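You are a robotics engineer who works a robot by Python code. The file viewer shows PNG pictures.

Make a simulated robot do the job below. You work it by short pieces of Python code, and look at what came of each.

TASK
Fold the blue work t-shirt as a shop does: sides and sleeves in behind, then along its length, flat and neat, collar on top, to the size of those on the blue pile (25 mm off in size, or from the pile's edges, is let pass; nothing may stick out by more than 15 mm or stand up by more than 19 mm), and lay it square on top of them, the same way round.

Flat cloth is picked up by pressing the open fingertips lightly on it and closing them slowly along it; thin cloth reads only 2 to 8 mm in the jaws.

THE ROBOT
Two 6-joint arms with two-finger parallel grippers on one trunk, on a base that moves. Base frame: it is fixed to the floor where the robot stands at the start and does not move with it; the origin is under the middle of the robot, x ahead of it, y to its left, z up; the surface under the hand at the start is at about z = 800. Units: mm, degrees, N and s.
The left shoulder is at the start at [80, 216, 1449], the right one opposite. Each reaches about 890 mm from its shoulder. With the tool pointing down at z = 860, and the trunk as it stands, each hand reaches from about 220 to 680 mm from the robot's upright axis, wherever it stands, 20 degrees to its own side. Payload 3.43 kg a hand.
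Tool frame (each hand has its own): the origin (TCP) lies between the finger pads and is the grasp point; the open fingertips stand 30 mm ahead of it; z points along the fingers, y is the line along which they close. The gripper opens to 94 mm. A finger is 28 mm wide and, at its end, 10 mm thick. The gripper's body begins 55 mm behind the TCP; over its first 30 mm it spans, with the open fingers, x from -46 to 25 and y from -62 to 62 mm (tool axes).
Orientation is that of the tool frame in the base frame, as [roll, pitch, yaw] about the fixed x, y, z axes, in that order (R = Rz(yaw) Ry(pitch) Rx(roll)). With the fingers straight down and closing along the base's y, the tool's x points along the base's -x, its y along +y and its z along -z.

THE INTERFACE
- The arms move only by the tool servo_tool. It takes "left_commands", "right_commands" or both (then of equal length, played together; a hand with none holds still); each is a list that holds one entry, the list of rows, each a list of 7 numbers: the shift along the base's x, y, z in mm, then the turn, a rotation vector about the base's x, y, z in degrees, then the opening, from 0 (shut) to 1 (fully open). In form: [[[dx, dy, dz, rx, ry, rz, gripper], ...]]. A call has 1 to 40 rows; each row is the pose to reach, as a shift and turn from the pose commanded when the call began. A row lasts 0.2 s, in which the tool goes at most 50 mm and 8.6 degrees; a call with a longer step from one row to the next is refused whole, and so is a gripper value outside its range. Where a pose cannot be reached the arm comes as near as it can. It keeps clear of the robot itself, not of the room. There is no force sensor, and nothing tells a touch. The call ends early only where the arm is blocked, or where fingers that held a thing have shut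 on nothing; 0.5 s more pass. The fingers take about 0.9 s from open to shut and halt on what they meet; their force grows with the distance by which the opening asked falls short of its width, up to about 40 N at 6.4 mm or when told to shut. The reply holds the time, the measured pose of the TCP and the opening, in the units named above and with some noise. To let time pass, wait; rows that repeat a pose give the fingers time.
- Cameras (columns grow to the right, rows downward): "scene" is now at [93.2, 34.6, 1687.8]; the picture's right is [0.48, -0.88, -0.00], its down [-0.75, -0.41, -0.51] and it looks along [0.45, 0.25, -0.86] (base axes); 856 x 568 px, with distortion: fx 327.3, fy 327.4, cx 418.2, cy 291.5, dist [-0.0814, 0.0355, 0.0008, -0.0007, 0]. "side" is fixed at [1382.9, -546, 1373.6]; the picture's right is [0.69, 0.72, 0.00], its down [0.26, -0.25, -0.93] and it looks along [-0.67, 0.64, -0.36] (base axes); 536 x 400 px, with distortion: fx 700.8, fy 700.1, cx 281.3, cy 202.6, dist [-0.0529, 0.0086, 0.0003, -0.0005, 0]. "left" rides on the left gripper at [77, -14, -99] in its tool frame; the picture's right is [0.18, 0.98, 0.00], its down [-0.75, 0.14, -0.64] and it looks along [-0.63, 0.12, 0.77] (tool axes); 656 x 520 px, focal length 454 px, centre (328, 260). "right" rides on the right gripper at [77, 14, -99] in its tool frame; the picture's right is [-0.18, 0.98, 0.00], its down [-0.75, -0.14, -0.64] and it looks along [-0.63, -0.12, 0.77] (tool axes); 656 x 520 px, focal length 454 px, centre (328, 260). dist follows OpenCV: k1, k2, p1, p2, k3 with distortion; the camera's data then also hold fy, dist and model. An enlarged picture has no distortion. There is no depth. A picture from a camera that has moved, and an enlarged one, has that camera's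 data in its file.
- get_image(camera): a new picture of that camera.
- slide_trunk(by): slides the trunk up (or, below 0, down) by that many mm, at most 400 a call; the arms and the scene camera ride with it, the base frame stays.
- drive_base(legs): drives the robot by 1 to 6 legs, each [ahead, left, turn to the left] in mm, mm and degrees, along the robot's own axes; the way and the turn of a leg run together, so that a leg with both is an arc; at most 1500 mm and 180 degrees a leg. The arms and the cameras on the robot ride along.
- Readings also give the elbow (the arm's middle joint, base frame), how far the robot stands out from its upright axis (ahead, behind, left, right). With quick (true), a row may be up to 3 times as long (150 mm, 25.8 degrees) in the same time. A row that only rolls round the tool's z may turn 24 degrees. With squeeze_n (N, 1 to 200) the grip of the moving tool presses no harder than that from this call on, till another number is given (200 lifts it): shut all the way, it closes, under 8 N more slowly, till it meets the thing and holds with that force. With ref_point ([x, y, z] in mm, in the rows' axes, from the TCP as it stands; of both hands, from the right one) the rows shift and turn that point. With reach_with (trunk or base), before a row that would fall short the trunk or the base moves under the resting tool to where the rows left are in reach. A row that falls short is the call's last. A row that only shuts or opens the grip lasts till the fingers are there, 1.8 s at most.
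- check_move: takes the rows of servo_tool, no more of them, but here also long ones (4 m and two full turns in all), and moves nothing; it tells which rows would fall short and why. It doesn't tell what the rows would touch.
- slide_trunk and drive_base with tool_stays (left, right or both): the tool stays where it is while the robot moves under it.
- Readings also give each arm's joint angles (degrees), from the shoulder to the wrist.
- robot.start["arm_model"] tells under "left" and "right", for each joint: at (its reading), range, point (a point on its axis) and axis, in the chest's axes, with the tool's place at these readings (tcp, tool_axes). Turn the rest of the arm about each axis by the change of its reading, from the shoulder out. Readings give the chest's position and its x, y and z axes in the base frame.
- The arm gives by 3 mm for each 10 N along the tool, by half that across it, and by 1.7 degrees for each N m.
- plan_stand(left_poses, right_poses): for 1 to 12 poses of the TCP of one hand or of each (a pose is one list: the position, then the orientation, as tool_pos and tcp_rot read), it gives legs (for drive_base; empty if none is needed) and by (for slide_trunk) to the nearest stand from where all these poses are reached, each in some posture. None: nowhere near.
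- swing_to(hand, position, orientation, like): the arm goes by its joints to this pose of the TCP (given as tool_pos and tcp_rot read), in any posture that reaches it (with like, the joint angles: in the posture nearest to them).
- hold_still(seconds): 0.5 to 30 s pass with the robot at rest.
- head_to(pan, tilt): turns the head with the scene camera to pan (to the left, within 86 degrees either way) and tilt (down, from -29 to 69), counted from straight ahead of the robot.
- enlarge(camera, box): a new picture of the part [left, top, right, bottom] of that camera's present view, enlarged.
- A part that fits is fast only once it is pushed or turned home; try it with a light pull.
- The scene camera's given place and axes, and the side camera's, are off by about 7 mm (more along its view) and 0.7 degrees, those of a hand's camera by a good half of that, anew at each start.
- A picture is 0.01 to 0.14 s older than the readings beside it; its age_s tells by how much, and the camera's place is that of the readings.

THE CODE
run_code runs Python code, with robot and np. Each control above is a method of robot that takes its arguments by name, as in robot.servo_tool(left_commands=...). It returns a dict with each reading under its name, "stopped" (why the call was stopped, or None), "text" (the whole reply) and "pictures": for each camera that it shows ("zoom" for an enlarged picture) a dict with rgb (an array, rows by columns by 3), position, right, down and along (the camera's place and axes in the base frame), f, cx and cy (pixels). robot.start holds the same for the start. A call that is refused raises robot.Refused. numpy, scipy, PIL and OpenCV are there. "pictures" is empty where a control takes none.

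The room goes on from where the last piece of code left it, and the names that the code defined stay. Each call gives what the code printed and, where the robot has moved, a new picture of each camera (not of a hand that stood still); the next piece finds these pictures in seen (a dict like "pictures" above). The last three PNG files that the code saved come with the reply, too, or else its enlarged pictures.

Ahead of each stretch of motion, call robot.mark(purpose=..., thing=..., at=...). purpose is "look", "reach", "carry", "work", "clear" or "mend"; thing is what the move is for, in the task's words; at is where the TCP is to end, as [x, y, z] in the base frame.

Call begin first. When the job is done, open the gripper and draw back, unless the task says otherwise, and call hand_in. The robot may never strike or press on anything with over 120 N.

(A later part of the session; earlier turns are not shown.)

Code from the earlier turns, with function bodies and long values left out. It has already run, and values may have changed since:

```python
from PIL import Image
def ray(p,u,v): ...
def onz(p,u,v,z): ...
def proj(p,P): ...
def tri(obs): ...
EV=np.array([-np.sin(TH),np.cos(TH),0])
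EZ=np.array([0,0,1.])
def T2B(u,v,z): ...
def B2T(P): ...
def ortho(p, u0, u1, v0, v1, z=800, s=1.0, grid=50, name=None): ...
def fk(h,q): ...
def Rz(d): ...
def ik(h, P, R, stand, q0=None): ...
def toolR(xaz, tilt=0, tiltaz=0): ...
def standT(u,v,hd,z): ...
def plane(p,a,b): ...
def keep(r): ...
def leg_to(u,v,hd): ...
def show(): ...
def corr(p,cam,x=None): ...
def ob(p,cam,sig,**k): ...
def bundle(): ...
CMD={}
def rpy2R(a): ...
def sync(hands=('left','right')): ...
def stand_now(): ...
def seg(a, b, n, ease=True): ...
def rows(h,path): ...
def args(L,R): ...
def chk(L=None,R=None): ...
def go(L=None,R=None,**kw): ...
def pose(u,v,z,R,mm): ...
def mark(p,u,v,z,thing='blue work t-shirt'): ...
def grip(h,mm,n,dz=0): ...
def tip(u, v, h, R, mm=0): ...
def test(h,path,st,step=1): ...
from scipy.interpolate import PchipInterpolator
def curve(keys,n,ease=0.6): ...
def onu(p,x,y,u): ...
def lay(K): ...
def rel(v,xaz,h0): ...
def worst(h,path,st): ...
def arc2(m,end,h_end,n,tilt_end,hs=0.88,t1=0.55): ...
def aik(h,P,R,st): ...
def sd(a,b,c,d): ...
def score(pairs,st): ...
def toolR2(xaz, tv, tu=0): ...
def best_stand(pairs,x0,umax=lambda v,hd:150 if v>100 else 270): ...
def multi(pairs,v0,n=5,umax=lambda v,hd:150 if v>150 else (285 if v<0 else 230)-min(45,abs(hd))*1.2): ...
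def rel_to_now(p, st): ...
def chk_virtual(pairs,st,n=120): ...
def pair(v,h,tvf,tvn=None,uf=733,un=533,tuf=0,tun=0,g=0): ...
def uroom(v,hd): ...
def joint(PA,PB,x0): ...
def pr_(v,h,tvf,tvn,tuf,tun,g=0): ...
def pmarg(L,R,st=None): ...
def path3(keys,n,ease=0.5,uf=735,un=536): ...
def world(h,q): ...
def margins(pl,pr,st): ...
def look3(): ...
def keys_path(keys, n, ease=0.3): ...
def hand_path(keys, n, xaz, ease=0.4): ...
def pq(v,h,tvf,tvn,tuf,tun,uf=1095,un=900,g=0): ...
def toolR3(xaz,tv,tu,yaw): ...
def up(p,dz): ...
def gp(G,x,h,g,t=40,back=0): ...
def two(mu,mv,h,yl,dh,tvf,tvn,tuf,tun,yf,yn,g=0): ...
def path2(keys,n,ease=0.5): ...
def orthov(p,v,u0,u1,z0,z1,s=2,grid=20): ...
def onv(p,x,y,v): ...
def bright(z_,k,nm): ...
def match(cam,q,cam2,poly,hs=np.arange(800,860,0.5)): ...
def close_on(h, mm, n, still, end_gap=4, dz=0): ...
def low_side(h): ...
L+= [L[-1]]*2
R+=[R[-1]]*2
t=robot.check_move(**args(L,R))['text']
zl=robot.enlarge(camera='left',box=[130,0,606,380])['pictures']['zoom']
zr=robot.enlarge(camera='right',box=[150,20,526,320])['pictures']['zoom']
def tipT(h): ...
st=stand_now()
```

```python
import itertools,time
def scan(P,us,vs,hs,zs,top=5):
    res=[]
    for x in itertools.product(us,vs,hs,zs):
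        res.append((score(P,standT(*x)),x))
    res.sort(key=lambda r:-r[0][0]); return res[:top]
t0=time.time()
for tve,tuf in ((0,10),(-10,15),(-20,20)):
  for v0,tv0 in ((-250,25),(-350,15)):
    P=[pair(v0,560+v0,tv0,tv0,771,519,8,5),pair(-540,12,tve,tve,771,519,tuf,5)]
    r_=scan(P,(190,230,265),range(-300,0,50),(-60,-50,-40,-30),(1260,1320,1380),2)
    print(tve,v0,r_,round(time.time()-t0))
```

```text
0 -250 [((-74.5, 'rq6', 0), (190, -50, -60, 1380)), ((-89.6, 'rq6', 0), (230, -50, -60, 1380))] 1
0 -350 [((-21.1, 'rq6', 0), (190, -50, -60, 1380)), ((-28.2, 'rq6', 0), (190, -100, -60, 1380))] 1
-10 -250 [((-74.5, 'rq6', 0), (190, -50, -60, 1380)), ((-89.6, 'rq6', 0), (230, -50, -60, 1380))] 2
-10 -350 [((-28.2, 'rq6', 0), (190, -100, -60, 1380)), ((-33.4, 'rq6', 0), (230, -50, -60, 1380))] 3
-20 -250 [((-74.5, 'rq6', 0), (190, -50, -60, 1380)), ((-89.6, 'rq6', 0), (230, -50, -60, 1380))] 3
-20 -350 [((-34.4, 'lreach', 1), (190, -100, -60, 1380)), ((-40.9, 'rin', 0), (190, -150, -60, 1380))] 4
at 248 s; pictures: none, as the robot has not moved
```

```python
for tvf,tvn,tuf in ((0,0,10),(-10,-10,15),(-10,-20,20),(-20,-20,25)):
    P=[pair(-430,110,tvf+5,tvn+5,771,519,tuf,0),pair(-540,12,tvf,tvn,771,519,tuf,0)]
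    print(tvf,tvn,tuf,scan(P,(124,160,200,240),range(-260,0,20),(-46.3,),(1315,),3))
    print('    ',scan(P,(124,160,200,240),range(-260,0,20),(-60,-55,-50,-40),(1315,1360),2))
```

```text
0 0 10 [((-19.0, 'rq6', 0), (124, -140, -46.3, 1315)), ((-19.8, 'lreach', 1), (124, -120, -46.3, 1315)), ((-20.6, 'rq6', 0), (124, -160, -46.3, 1315))]
     [((20.7, 'rin', 0), (124, -160, -60, 1360)), ((19.4, 'rq6', 0), (124, -180, -55, 1360))]
-10 -10 15 [((-22.3, 'rq6', 0), (124, -260, -46.3, 1315)), ((-23.2, 'rq6', 0), (124, -240, -46.3, 1315)), ((-23.5, 'rq6', 0), (124, -160, -46.3, 1315))]
     [((15.0, 'rreach', 1), (124, -180, -60, 1360)), ((14.7, 'arms', 0), (124, -200, -55, 1360))]
-10 -20 20 [((-17.5, 'rq6', 0), (124, -260, -46.3, 1315)), ((-19.4, 'rq6', 0), (124, -240, -46.3, 1315)), ((-20.9, 'rq6', 0), (124, -220, -46.3, 1315))]
     [((17.1, 'rq6', 0), (124, -200, -55, 1360)), ((13.0, 'arms', 0), (124, -220, -55, 1360))]
-20 -20 25 [((-20.9, 'rq6', 0), (124, -220, -46.3, 1315)), ((-21.1, 'arms', 0), (124, -240, -46.3, 1315)), ((-22.0, 'rq6', 0), (124, -200, -46.3, 1315))]
     [((3.5, 'arms', 0), (160, -160, -60, 1360)), ((0.9, 'rq6', 0), (160, -180, -55, 1360))]
at 248 s; pictures: none, as the robot has not moved
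```

```python
for tvf,tvn,tuf,tun in ((0,0,15,0),(-5,-5,20,0),(-10,-10,25,0),(-10,-10,25,-10),(-5,-10,25,10)):
    P=[pair(-540,12,tvf,tvn,771,519,tuf,tun)]
    print(tvf,tvn,tuf,tun,scan(P,(124,150),range(-260,0,20),(-46.3,),(1315,1340,1365,1390),2))
    print('    ',scan(P,(124,150,180),range(-120,0,20),(-60,-56,-52),(1315,1340,1365),2))
```

```text
0 0 15 0 [((49.9, 'lreach', 0), (150, -200, -46.3, 1340)), ((49.2, 'arms', 0), (150, -220, -46.3, 1365))]
     [((59.2, 'rq6', 0), (180, -120, -60, 1315)), ((54.2, 'lreach', 0), (180, -120, -60, 1340))]
-5 -5 20 0 [((42.0, 'arms', 0), (150, -200, -46.3, 1340)), ((39.9, 'arms', 0), (150, -220, -46.3, 1365))]
     [((50.7, 'arms', 0), (180, -120, -60, 1315)), ((45.6, 'lreach', 0), (180, -120, -60, 1340))]
-10 -10 25 0 [((30.9, 'arms', 0), (150, -200, -46.3, 1340)), ((30.7, 'rq6', 0), (150, -180, -46.3, 1315))]
     [((37.8, 'arms', 0), (180, -120, -60, 1315)), ((35.3, 'lreach', 0), (180, -120, -60, 1340))]
-10 -10 25 -10 [((1.1, 'arms', 0), (150, -140, -46.3, 1315)), ((0.5, 'arms', 0), (150, -160, -46.3, 1315))]
     [((4.8, 'rreach', 0), (180, -80, -60, 1315)), ((4.7, 'arms', 0), (180, -100, -56, 1315))]
-5 -10 25 10 [((64.2, 'arms', 0), (150, -240, -46.3, 1365)), ((64.0, 'lreach', 0), (150, -220, -46.3, 1340))]
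     [((62.6, 'lreach', 0), (180, -120, -60, 1315)), ((50.5, 'lreach', 0), (180, -120, -60, 1340))]
at 248 s; pictures: none, as the robot has not moved
```

```python
keysL=[(770,150.2,9.9,50,0,0),(770,148,45,48,2,0),(770,120,125,40,6,0),(770,70,192,30,10,0)]
keysR=[(520,156,10.3,43,0,0),(520,152,45,42,1,0),(520,121,125,37,3,0),(520,70,192,32,5,0)]
L=hand_path(keysL,14,0); R=hand_path(keysR,14,180)
print(pmarg(L,R)); t=robot.check_move(**args(L,R))['text']; print(t)
st2=standT(124.5,61.6,-46.3,1315)
print(score([pair(-330,192,30,32,770,520,10,5),pair(-330,130,18,15,760,510,15,5),pair(-325,75,5,0,750,500,20,5)],st2))
st3=standT(150,-135,-46.3,1315)
print(score([pair(-522,75,5,0,775.5,525.5,20,5)],st3),score([pair(-555,12,0,-8,770,520,24,5)],st3))
```

```text
(2.3, 'rq6', 13)
every row is in reach
(1.1, 'rq6', 0)
(14.3, 'rq6', 0) (15.8, 'lreach', 0)
at 251 s; pictures: scene, side
```

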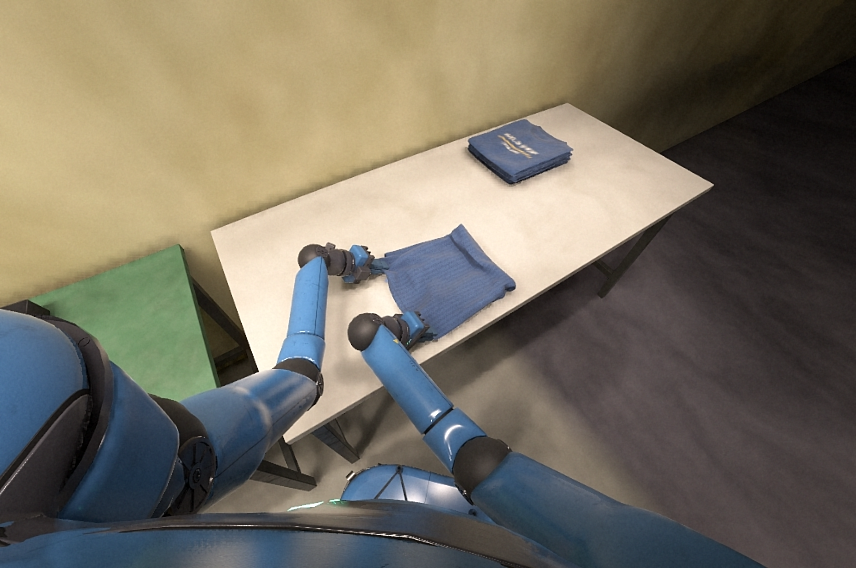

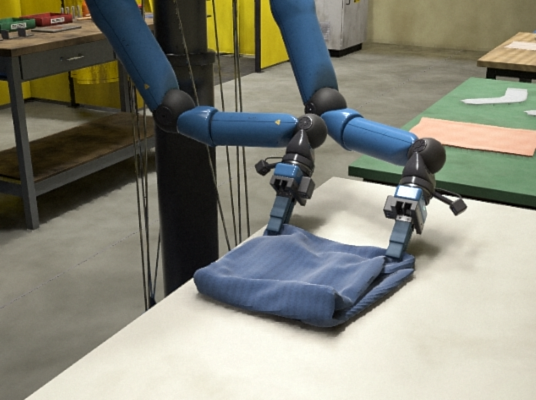

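```python
keysR=[(520,156,10.3,43,0,0),(520,152,45,42,1,0),(520,121,125,39,4,0),(520,70,190,37,8,0)]
keysL[-1]=(770,70,190,32,10,0)
L=hand_path(keysL,14,0); R=hand_path(keysR,14,180)
print(pmarg(L,R)); t=robot.check_move(**args(L,R))['text']; print(t)
if 'every row' in t:
    mark('mend',520,88,1015)
    r=go(L,R)
    z=robot.enlarge(camera='side',box=[180,90,460,345])['pictures']['zoom']; bright(z,1.4,'a.png')
    z=robot.enlarge(camera='scene',box=[330,190,540,360])['pictures']['zoom']; bright(z,1.3,'b.png')
```

```text
(18.4, 'rin', 0)
every row is in reach
left err [-0.1 -0.  -1.3] 0.2 open 5.0
right err [-0.4 -0.2 -0.9] 0.4 open 7.0
at 257 s; pictures: scene, right, left, side, a.png, b.png
```

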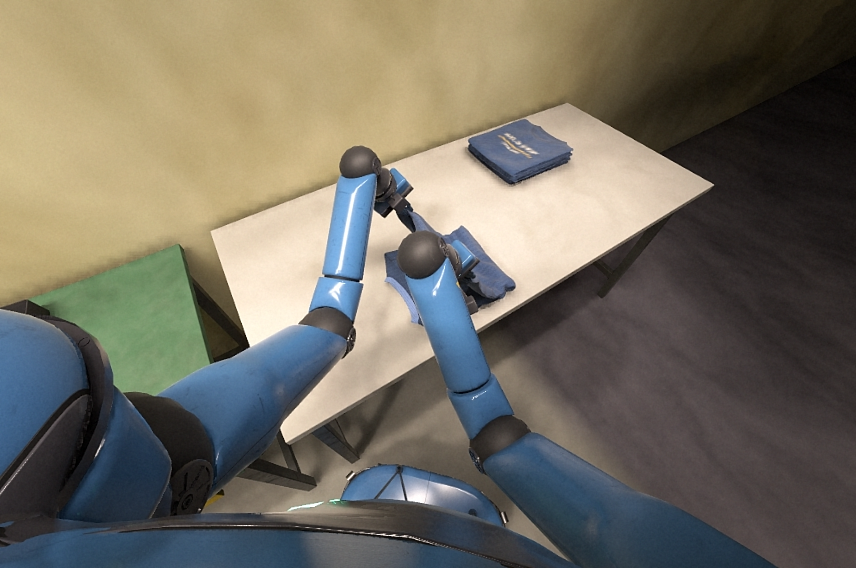

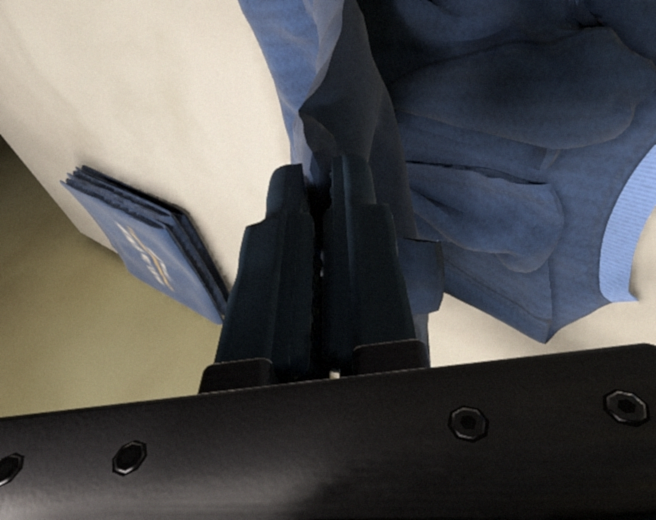

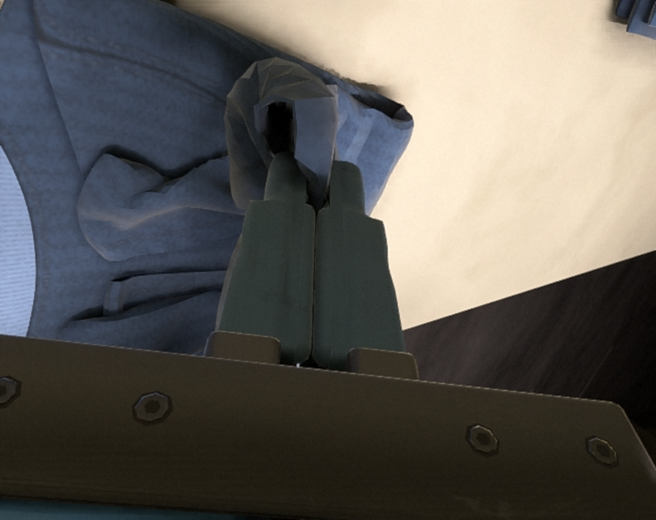

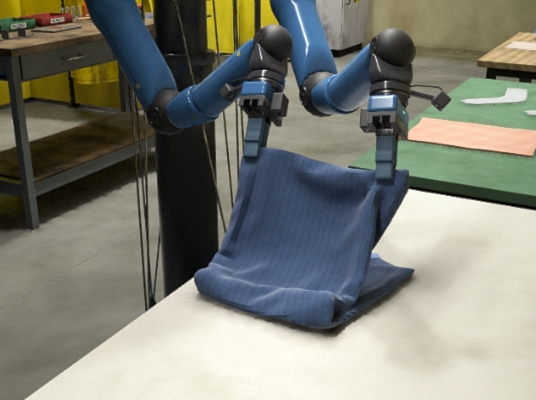

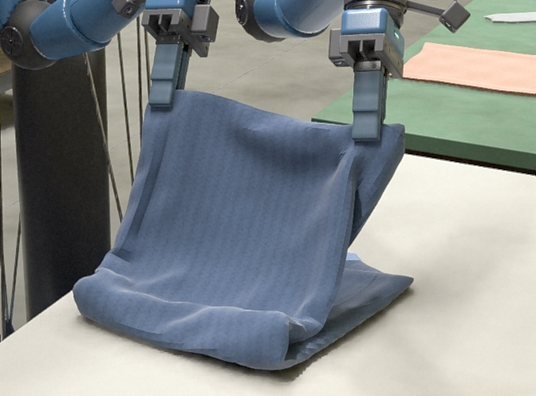

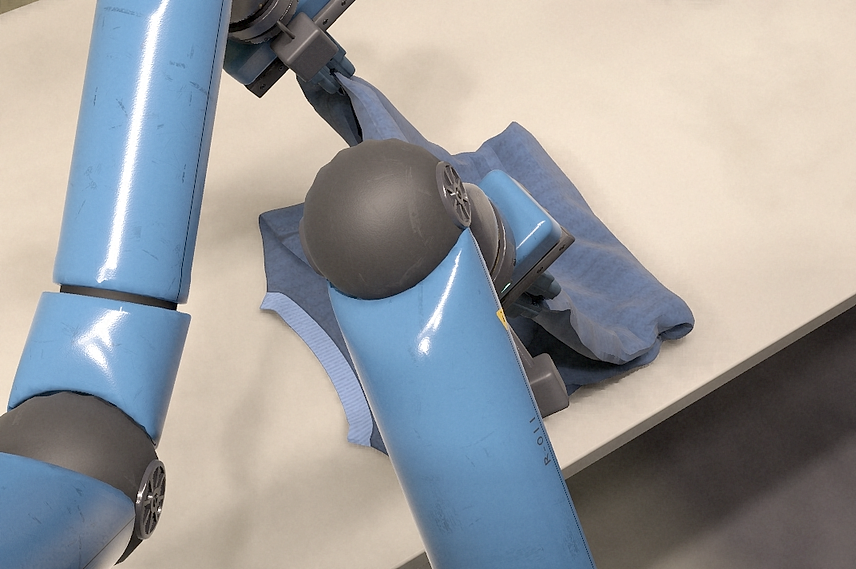

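```python
mark('mend',520,-312,1015)
r=keep(robot.drive_base(legs=[leg_to(124.5,61.6,-46.3)])); sync(); show(); print(tipT('left').round(),tipT('right').round())
z=robot.enlarge(camera='side',box=[0,120,460,400])['pictures']['zoom']; bright(z,1.4,'a.png')
p=corr(robot.get_image(camera='scene')['pictures']['scene'],'scene'); ortho(p,430,900,-500,250,z=810,s=1.5,name='b.png');
```

```text
t 261.3 stand [126.6  60.5] -46.0 chest z 1314.8 head [14.0, 56.0]
left [ 766.3 -319.  1014.7] [147.6, -8.3, 25.3] open 5.0 q [3.6, 37.1, 0.0, 85.1, 15.6, -92.2, -129.8] elbow [ 519.  -16. 1048.]
right [ 517.  -317.2 1013.8] [-142.9, 6.3, -155.5] open 7.0 q [-40.3, 26.6, 0.0, 102.0, -38.0, -110.0, -27.6] elbow [ 219. -167. 1008.]
[ 771. -335.  189.] [ 521. -335.  189.]
at 261 s; pictures: scene, right, left, side, a.png, b.png
```

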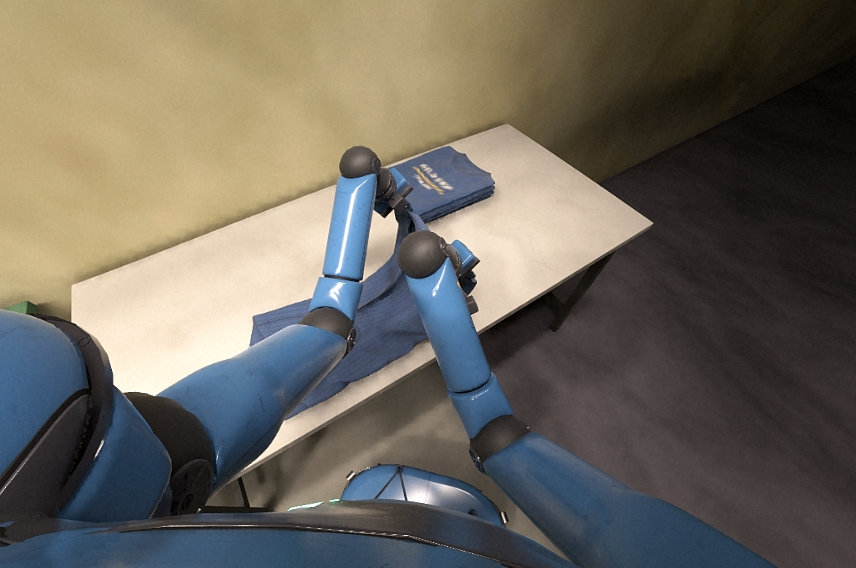

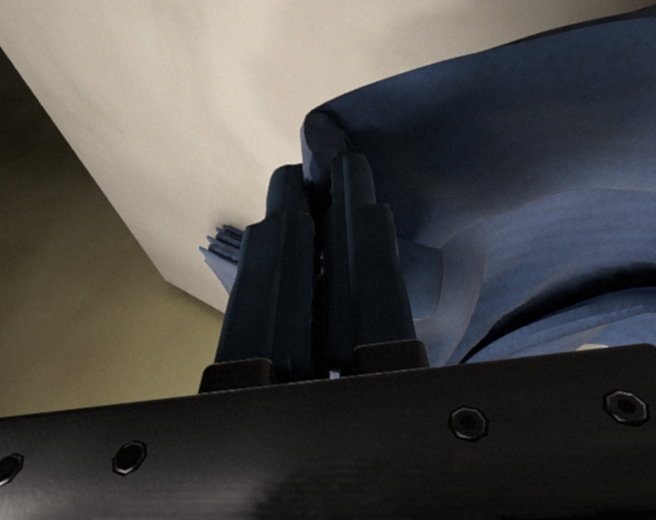

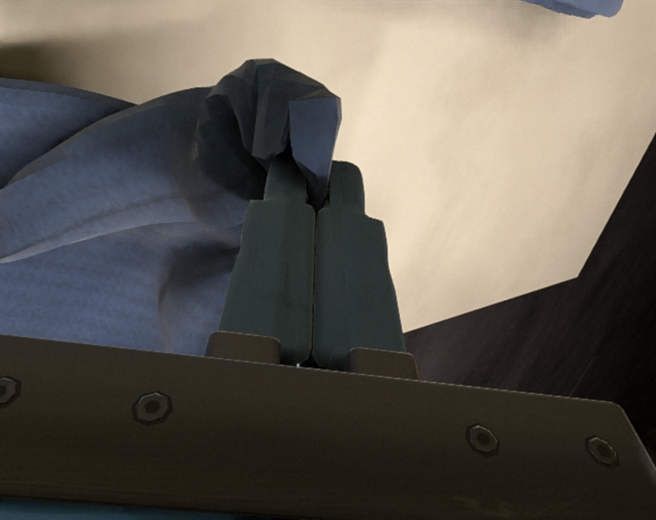

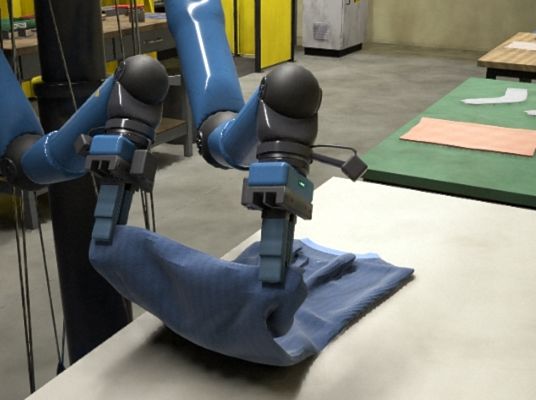

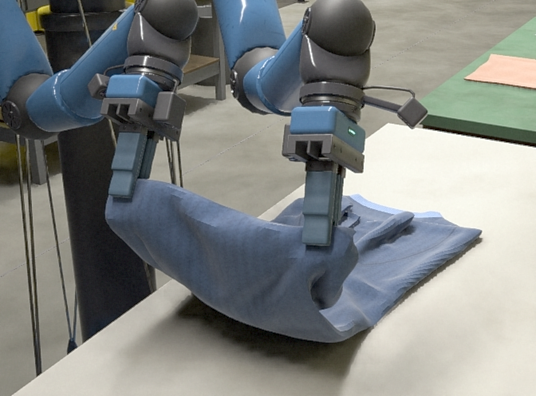

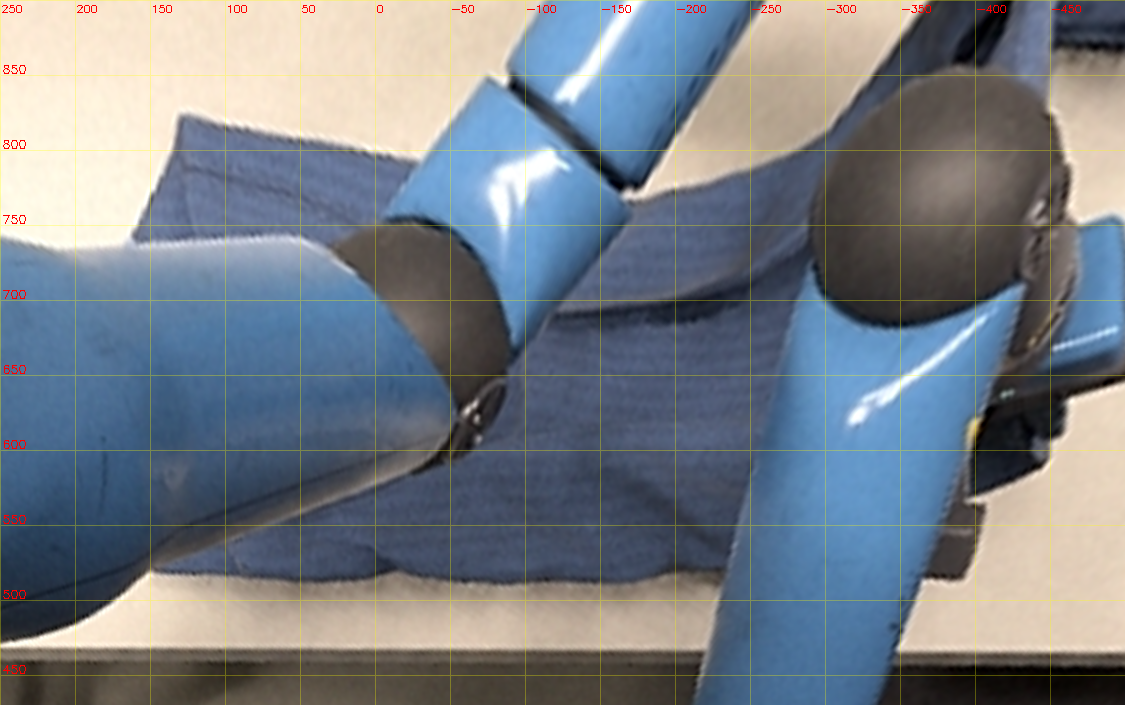

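```python
L=hand_path([(771,-335,189,32,10,0),(765,-338,130,18,15,0),(758,-333,75,5,20,0)],8,0)
R=hand_path([(521,-335,189,37,8,0),(515,-338,130,18,6,0),(508,-333,75,0,5,0)],8,180)
print(pmarg(L,R)); t=robot.check_move(**args(L,R))['text']; print(t)
if 'every row' in t:
    mark('mend',520,-555,843)
    r=go(L,R)
    r=keep(robot.drive_base(legs=[leg_to(150,-135,-46)])); sync(); show(); print(tipT('left').round(),tipT('right').round())
    p=corr(robot.get_image(camera='scene')['pictures']['scene'],'scene'); ortho(p,430,900,-650,250,z=810,s=1.3,name='b.png');
```

```text
(11.1, 'rq6', 3)
every row is in reach
left err [-0.2  0.6  0.3] 0.2 open 4.8
right err [0.2 0.1 0.4] 0.1 open 6.2
t 266.2 stand [ 149.9 -131.9] -46.2 chest z 1314.8 head [14.0, 56.0]
left [ 768.9 -523.2  905.3] [174.5, -20.1, 21.8] open 4.8 q [-7.6, 39.4, 0.0, 64.1, -13.2, -87.3, -126.7] elbow [ 510. -251. 1059.]
right [ 526.7 -525.7  907.2] [-180.0, 5.0, -159.9] open 6.2 q [-24.3, 26.7, 0.0, 88.8, 2.1, -110.9, -21.1] elbow [ 228. -414. 1008.]
[ 779. -526.   76.] [ 529. -526.   76.]
at 266 s; pictures: scene, right, left, side, b.png
```

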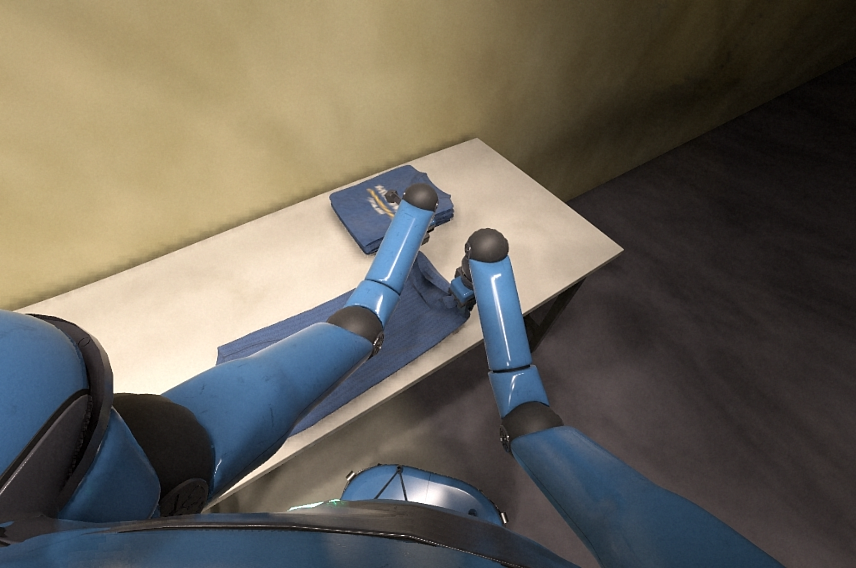

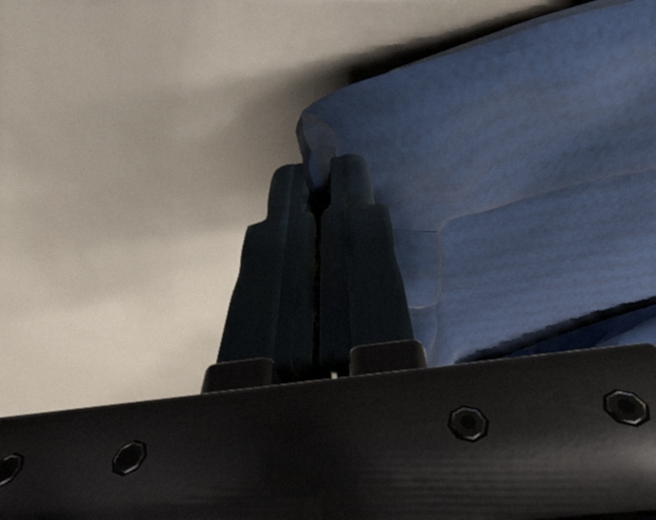

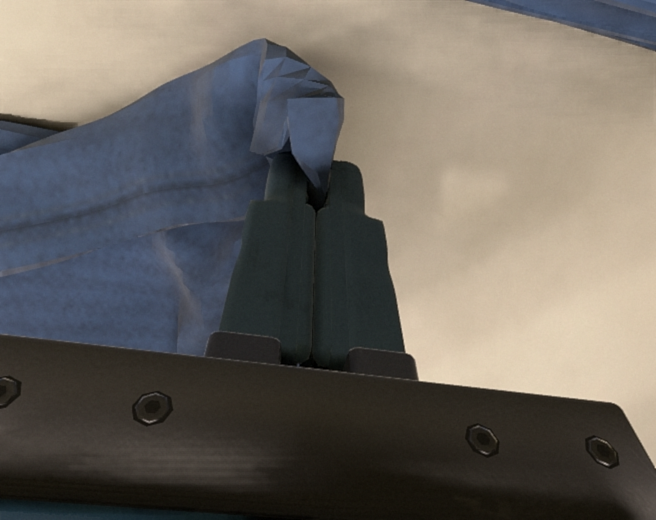

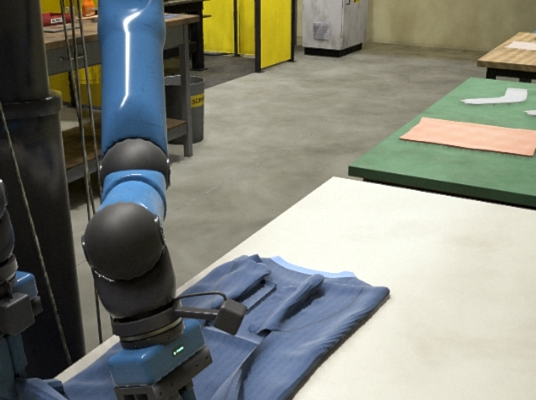

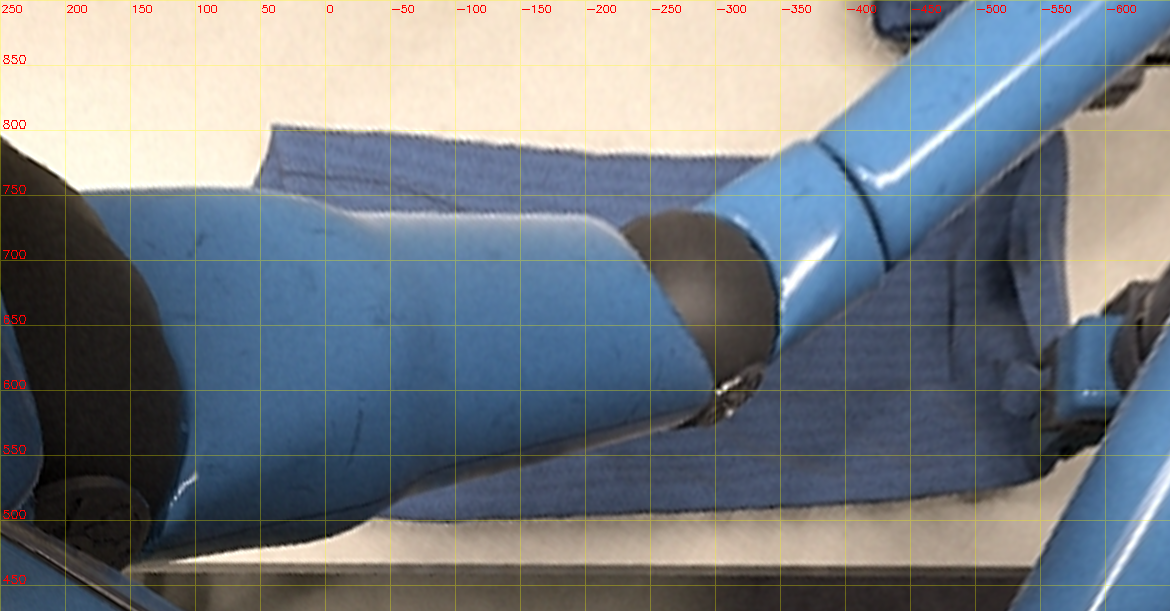

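```python
z=robot.enlarge(camera='scene',box=[385,230,505,340])['pictures']['zoom']; bright(z,1.5,'a.png')
z=robot.enlarge(camera='left',box=[100,20,420,380])['pictures']['zoom']; bright(z,2,'b.png')
z=robot.enlarge(camera='right',box=[250,60,600,380])['pictures']['zoom']; bright(z,2,'c.png')
```

```text
at 267 s; pictures: a.png, b.png, c.png
```

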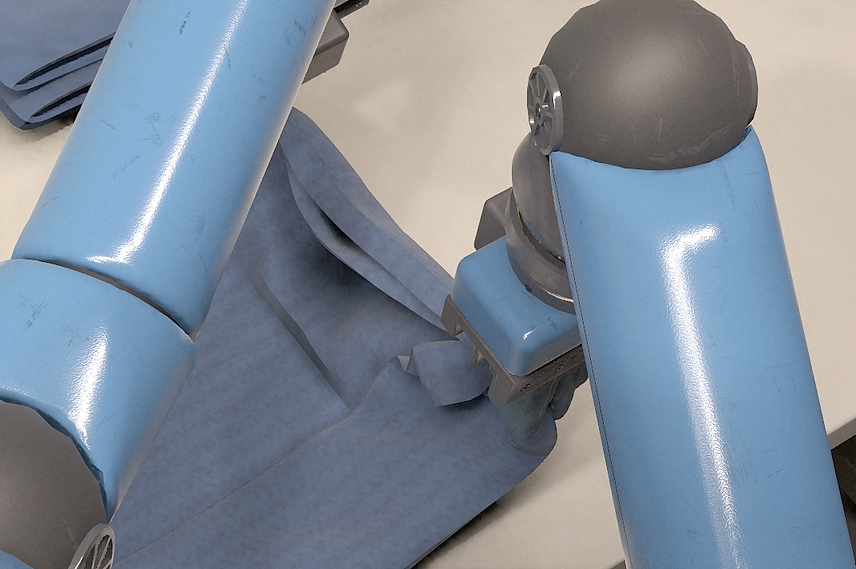

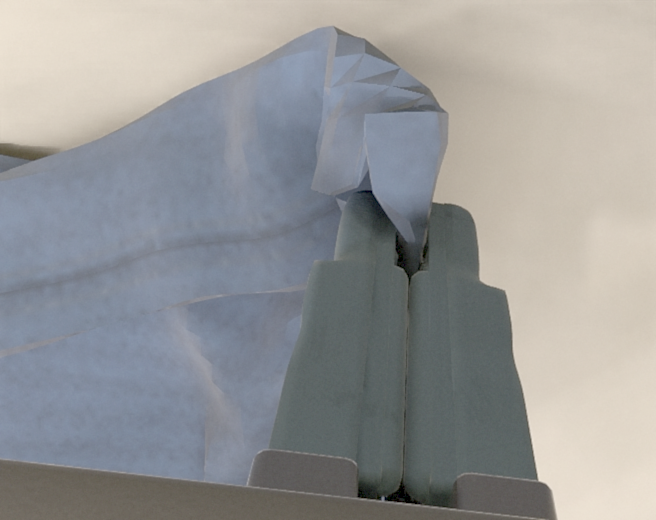

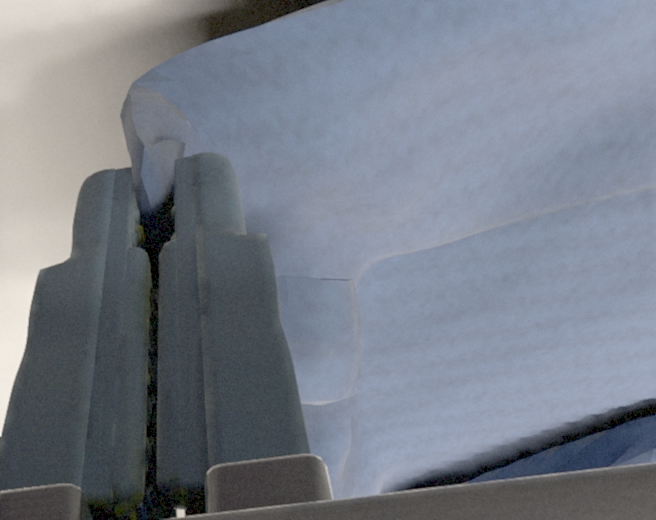

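```python
a=tipT('left'); b=tipT('right')
L=hand_path([(*a,5,20,0),(777,-548,42,3,22,0),(774,-560,11,0,24,0)],7,0)
R=hand_path([(*b,0,5,0),(524,-548,42,-5,5,0),(520,-560,9,-10,5,0)],7,180)
L2=[[L[-1][0],L[-1][1],g/94] for g in (12,24,36,44)]; R2=[[R[-1][0]+EZ*k,R[-1][1],g/94] for k,g in ((0.5,12),(1.5,24),(2.5,36),(3,44))]
L+=L2;R+=R2
print(pmarg(L,R)); t=robot.check_move(**args(L,R))['text']; print(t)
if 'every row' in t:
    mark('mend',520,-565,842)
    r=go(L,R)
    z=robot.enlarge(camera='scene',box=[385,230,505,340])['pictures']['zoom']; bright(z,1.5,'a.png')
```

```text
Traceback (most recent call last):
  File "code41", line 36, in score
    m=margins(pl,pr,st); k=min(m,key=m.get)
  File "code57", line 4, in margins
    m=_m0(pl,pr,st)
  File "code41", line 26, in margins
    q,over,caps,C,c=aik(h,p[0],p[1],st); cp[h]=caps
                    ~~~^^^^^^^^^^^^^^^^
  File "code41", line 7, in aik
    over=d-(L1+L2); cb=np.clip((d*d-L1*L1-L2*L2)/(2*L1*L2),-1,1); b=np.arccos(cb)
            ~~^~~
TypeError: unsupported operand type(s) for +: 'float' and 'list'
at 267 s; pictures: none, as the robot has not moved
```

```python
L2=319.7
print(pmarg(L,R)); t=robot.check_move(**args(L,R))['text']; print(t)
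if 'every row' in t:
    mark('mend',520,-565,842)
    r=go(L,R)
    z=robot.enlarge(camera='scene',box=[385,230,505,340])['pictures']['zoom']; bright(z,1.5,'a.png')
```

```text
(5.8, 'lreach', 6)
every row is in reach
left err [ 0.1 -0.2 -0.4] 0.2 open 44.5
right err [ 0.1 -0.4 -0. ] 0.1 open 43.7
at 274 s; pictures: scene, right, left, side, a.png
```

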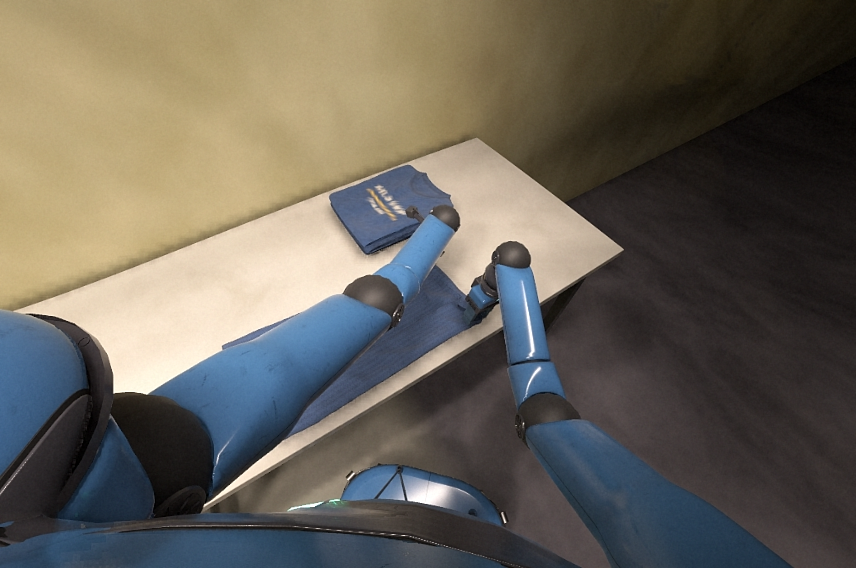

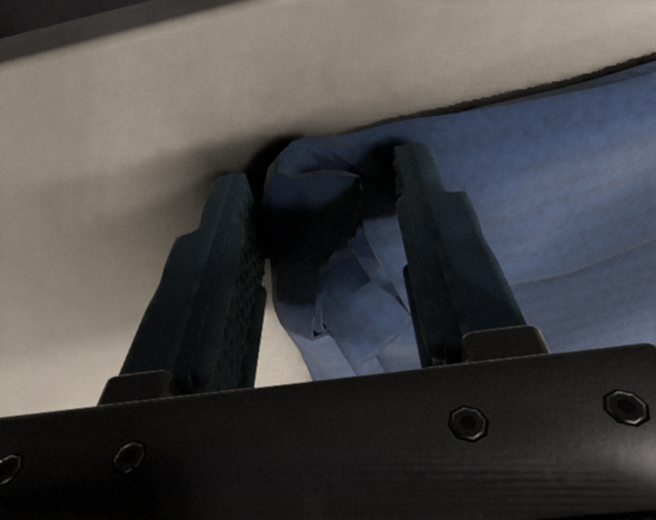

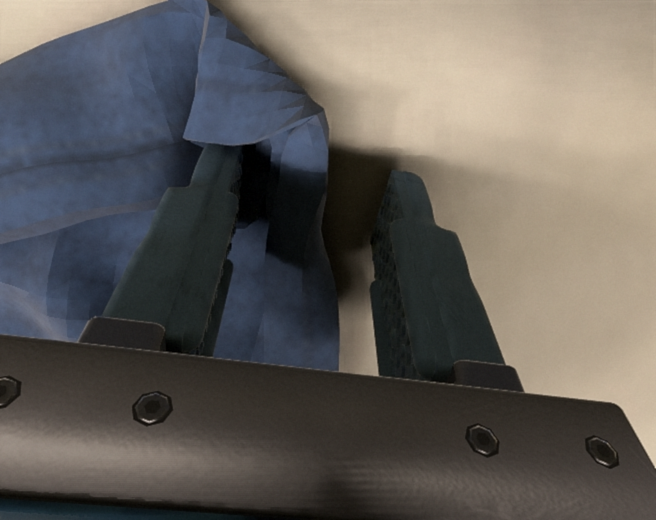

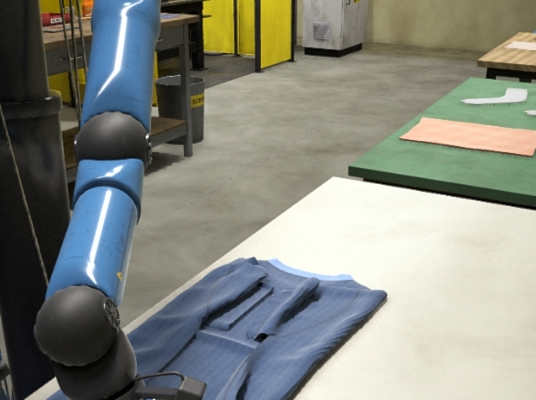

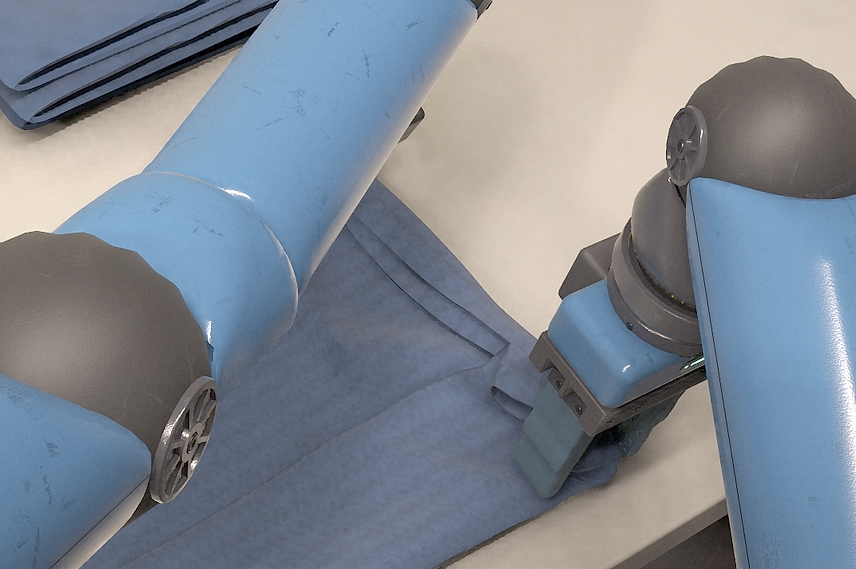

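```python
def fpath(keys,n,xaz,side,ease=0.3):
    # keys: u,v,h,tv,tu,g of ONE finger's inner tip edge; side=+1: the finger on the +v side
    K=np.array(keys,float); d=np.r_[0,np.cumsum(np.linalg.norm(np.diff(K[:,:3],axis=0),axis=1)+0.7*np.abs(np.diff(K[:,3]))+1e-3)]
    f=PchipInterpolator(d/d[-1],K); t=np.arange(1,n+1)/n; t=(1-ease)*t+ease*(0.5-0.5*np.cos(np.pi*t)); out=[]
    for u,v,h,a,b,g in f(np.clip(t,0,1)):
        Rm=toolR2(xaz,a,b); p=tip(u,v,h,Rm,g); y=Rm[:,1]*np.sign(Rm[:,1]@EV)*side
        p[0]=p[0]-y*g/2; out.append(p)
    return out
L=fpath([(774,-538,11,0,24,44),(773,-545,14.5,5,19,44),(772,-575,15,17,11,44),(772,-612,16,28,8,44)],12,0,1)
R=fpath([(520,-538.5,16,-10,5,44),(522,-540,11.7,0,3,44),(524,-570,12.5,12,2,44),(524,-612,14,22,2,44)],12,180,1)
print(pmarg(L,R)); t=robot.check_move(**args(L,R))['text']; print(t)
if 'every row' in t:
    mark('mend',524,-620,850)
    r=go(L,R)
    z=robot.enlarge(camera='scene',box=[395,230,515,340])['pictures']['zoom']; bright(z,1.5,'a.png')
```

```text
(6.3, 'lreach', 11)
every row is in reach
left err [-0.1 -0.  -0.6] 0.2 open 44.5
right err [ 0.6 -0.8  0.1] 0.4 open 43.7
at 277 s; pictures: scene, right, left, side, a.png
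```

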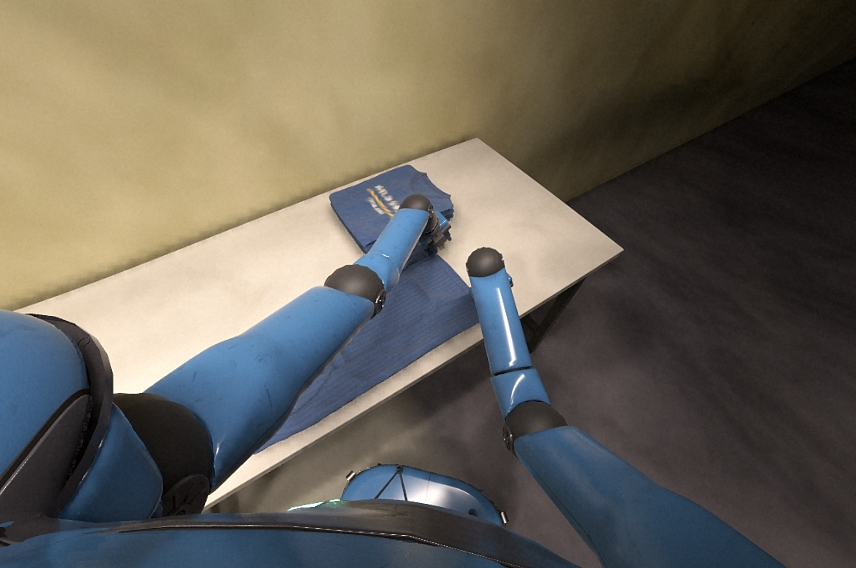

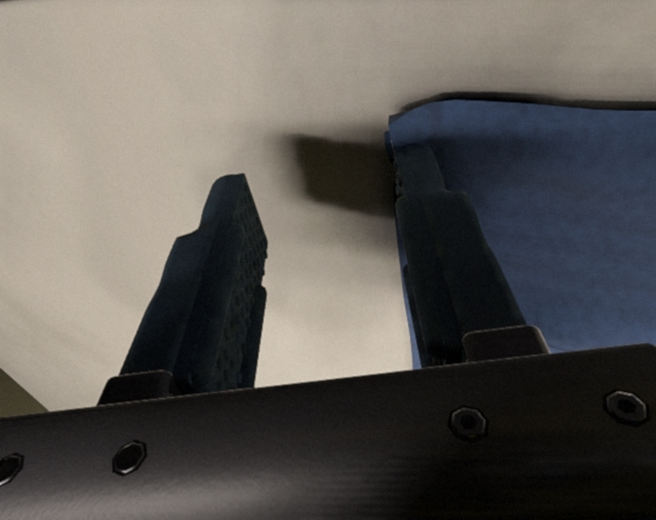

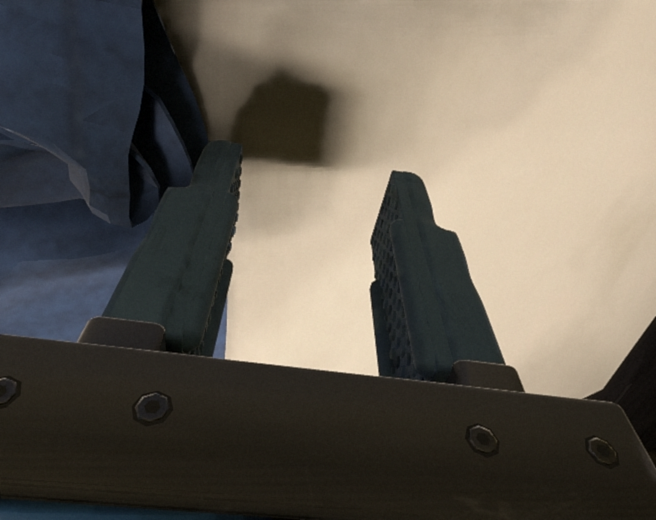

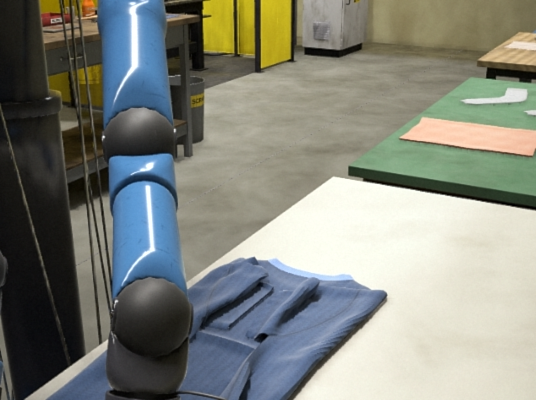

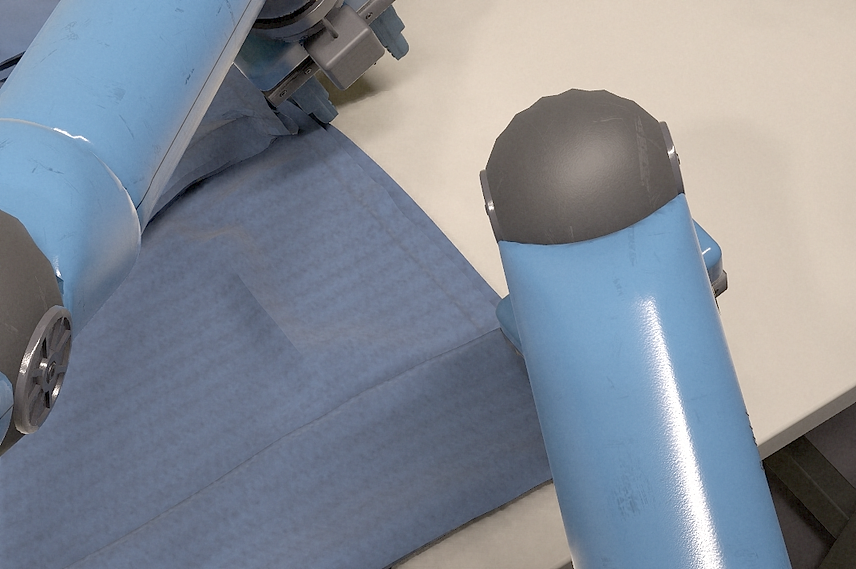

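```python
zs=robot.enlarge(camera='side',box=[170,240,400,400])['pictures']['zoom']
im=Image.fromarray(np.clip(255*(zs['rgb']/255.)**(1/1.3),0,255).astype(np.uint8)); im.resize((im.width*2,im.height*2),Image.LANCZOS).save('a.png')
zl=robot.enlarge(camera='left',box=[0,0,330,340])['pictures']['zoom']; bright(zl,2.2,'b.png')
p=corr(seen['scene'],'scene'); ortho(p,430,900,-700,150,z=808,s=1.4,name='c.png');
```

```text
at 277 s; pictures: a.png, b.png, c.png
```

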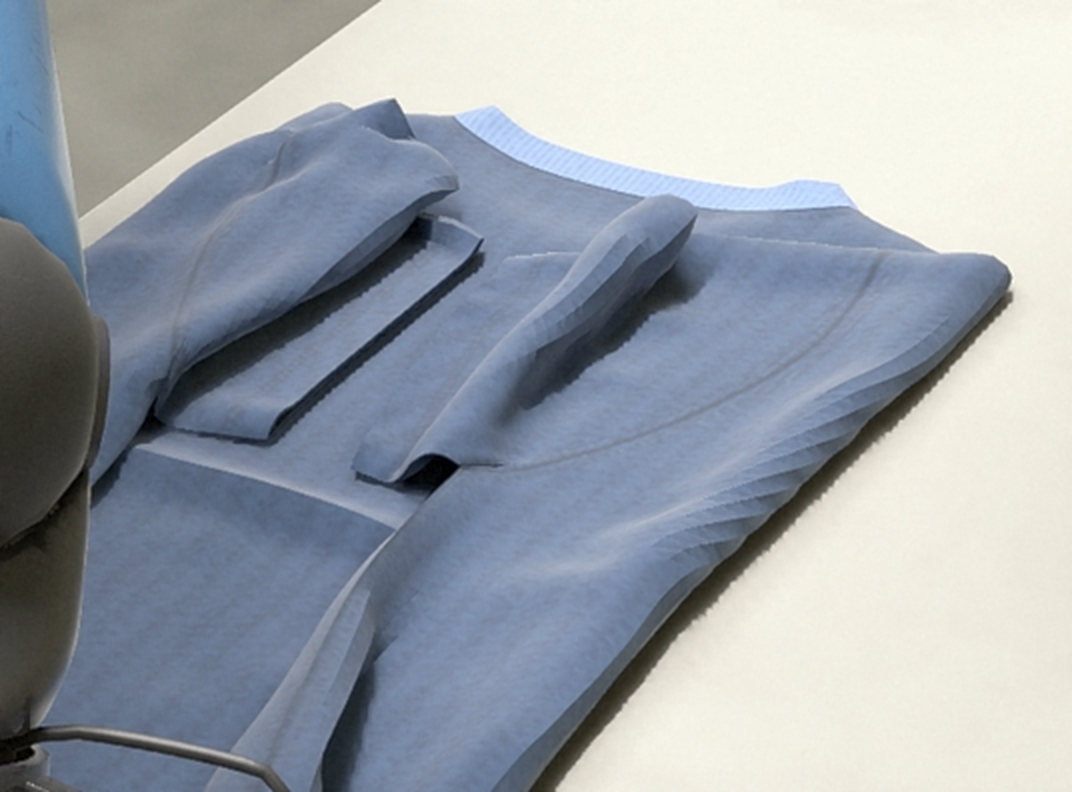

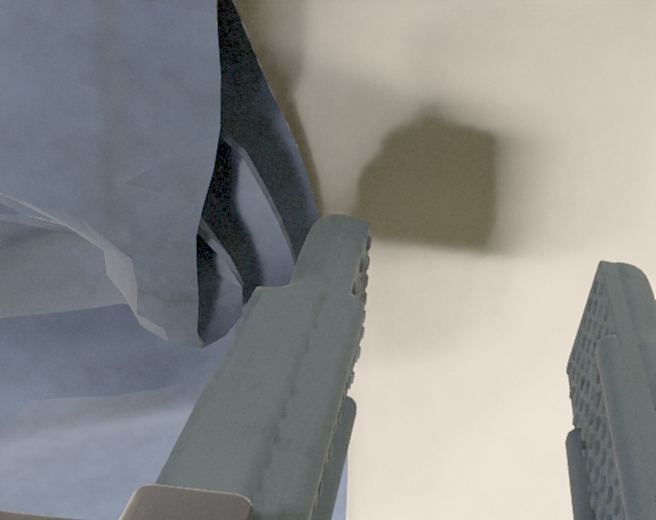

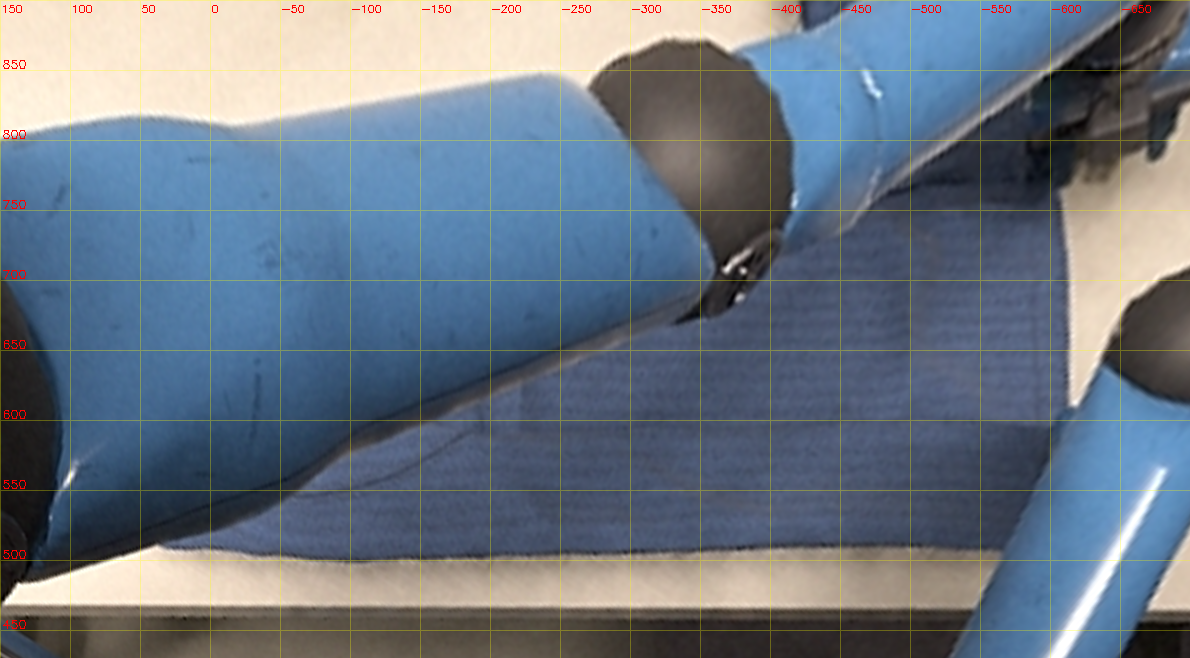

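```python
ZS=corr(zs,'side')
def sp(x,y,h): return B2T(onz(ZS,x/2,y/2,801+h)).round()[:2]
print('neck',sp(492,106,6),sp(842,186,6),'far sh',sp(1012,275,8),'near sh',sp(335,104,12))
print('near cuff',sp(480,240,12),sp(275,440,8),'far cuff',sp(505,262,9),sp(355,470,9),'ridge',sp(670,200,30),sp(440,445,20),'armpit far',sp(465,470,10),'near',sp(155,415,10))
print('body ridge',sp(140,445,12),sp(400,528,12))
def sq(h,u,v,hh,tu=0,tv=0,g=0): return tip(u,v,hh,toolR2(90 if h=='left' else 270,tv,tu),g)
P=[(sq('left',665,-100,6),sq('right',620,-330,100)),(sq('left',860,-70,190,15),sq('right',615,-110,6)),(sq('left',860,-70,190,15),sq('right',760,-120,30)),
   (sq('left',860,-70,190,15),sq('right',780,-590,20)),(sq('left',545,-110,25),sq('right',665,-600,15))]
for r_ in scan(P,(200,230,260,290),range(-320,-120,30),(-10,0,10),(1315,1350,1390,1430),5): print(r_)
```

```text
neck [568.  69.] [719.  68.] far sh [801.  26.] near sh [517.  31.]
near cuff [622. -45.] [ 623. -193.] far cuff [635. -51.] [ 656. -198.] ridge [684. -16.] [ 682. -188.] armpit far [ 688. -184.] near [ 581. -201.]
body ridge [ 589. -222.] [ 687. -226.]
((-33.0, 'arms', 2), (200, -320, 0, 1350))
((-33.0, 'arms', 2), (200, -320, 0, 1390))
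((-33.0, 'arms', 2), (200, -320, 10, 1350))
((-33.0, 'arms', 2), (200, -320, 10, 1390))
((-33.0, 'arms', 2), (200, -320, 10, 1430))
at 277 s; pictures: none, as the robot has not moved
```

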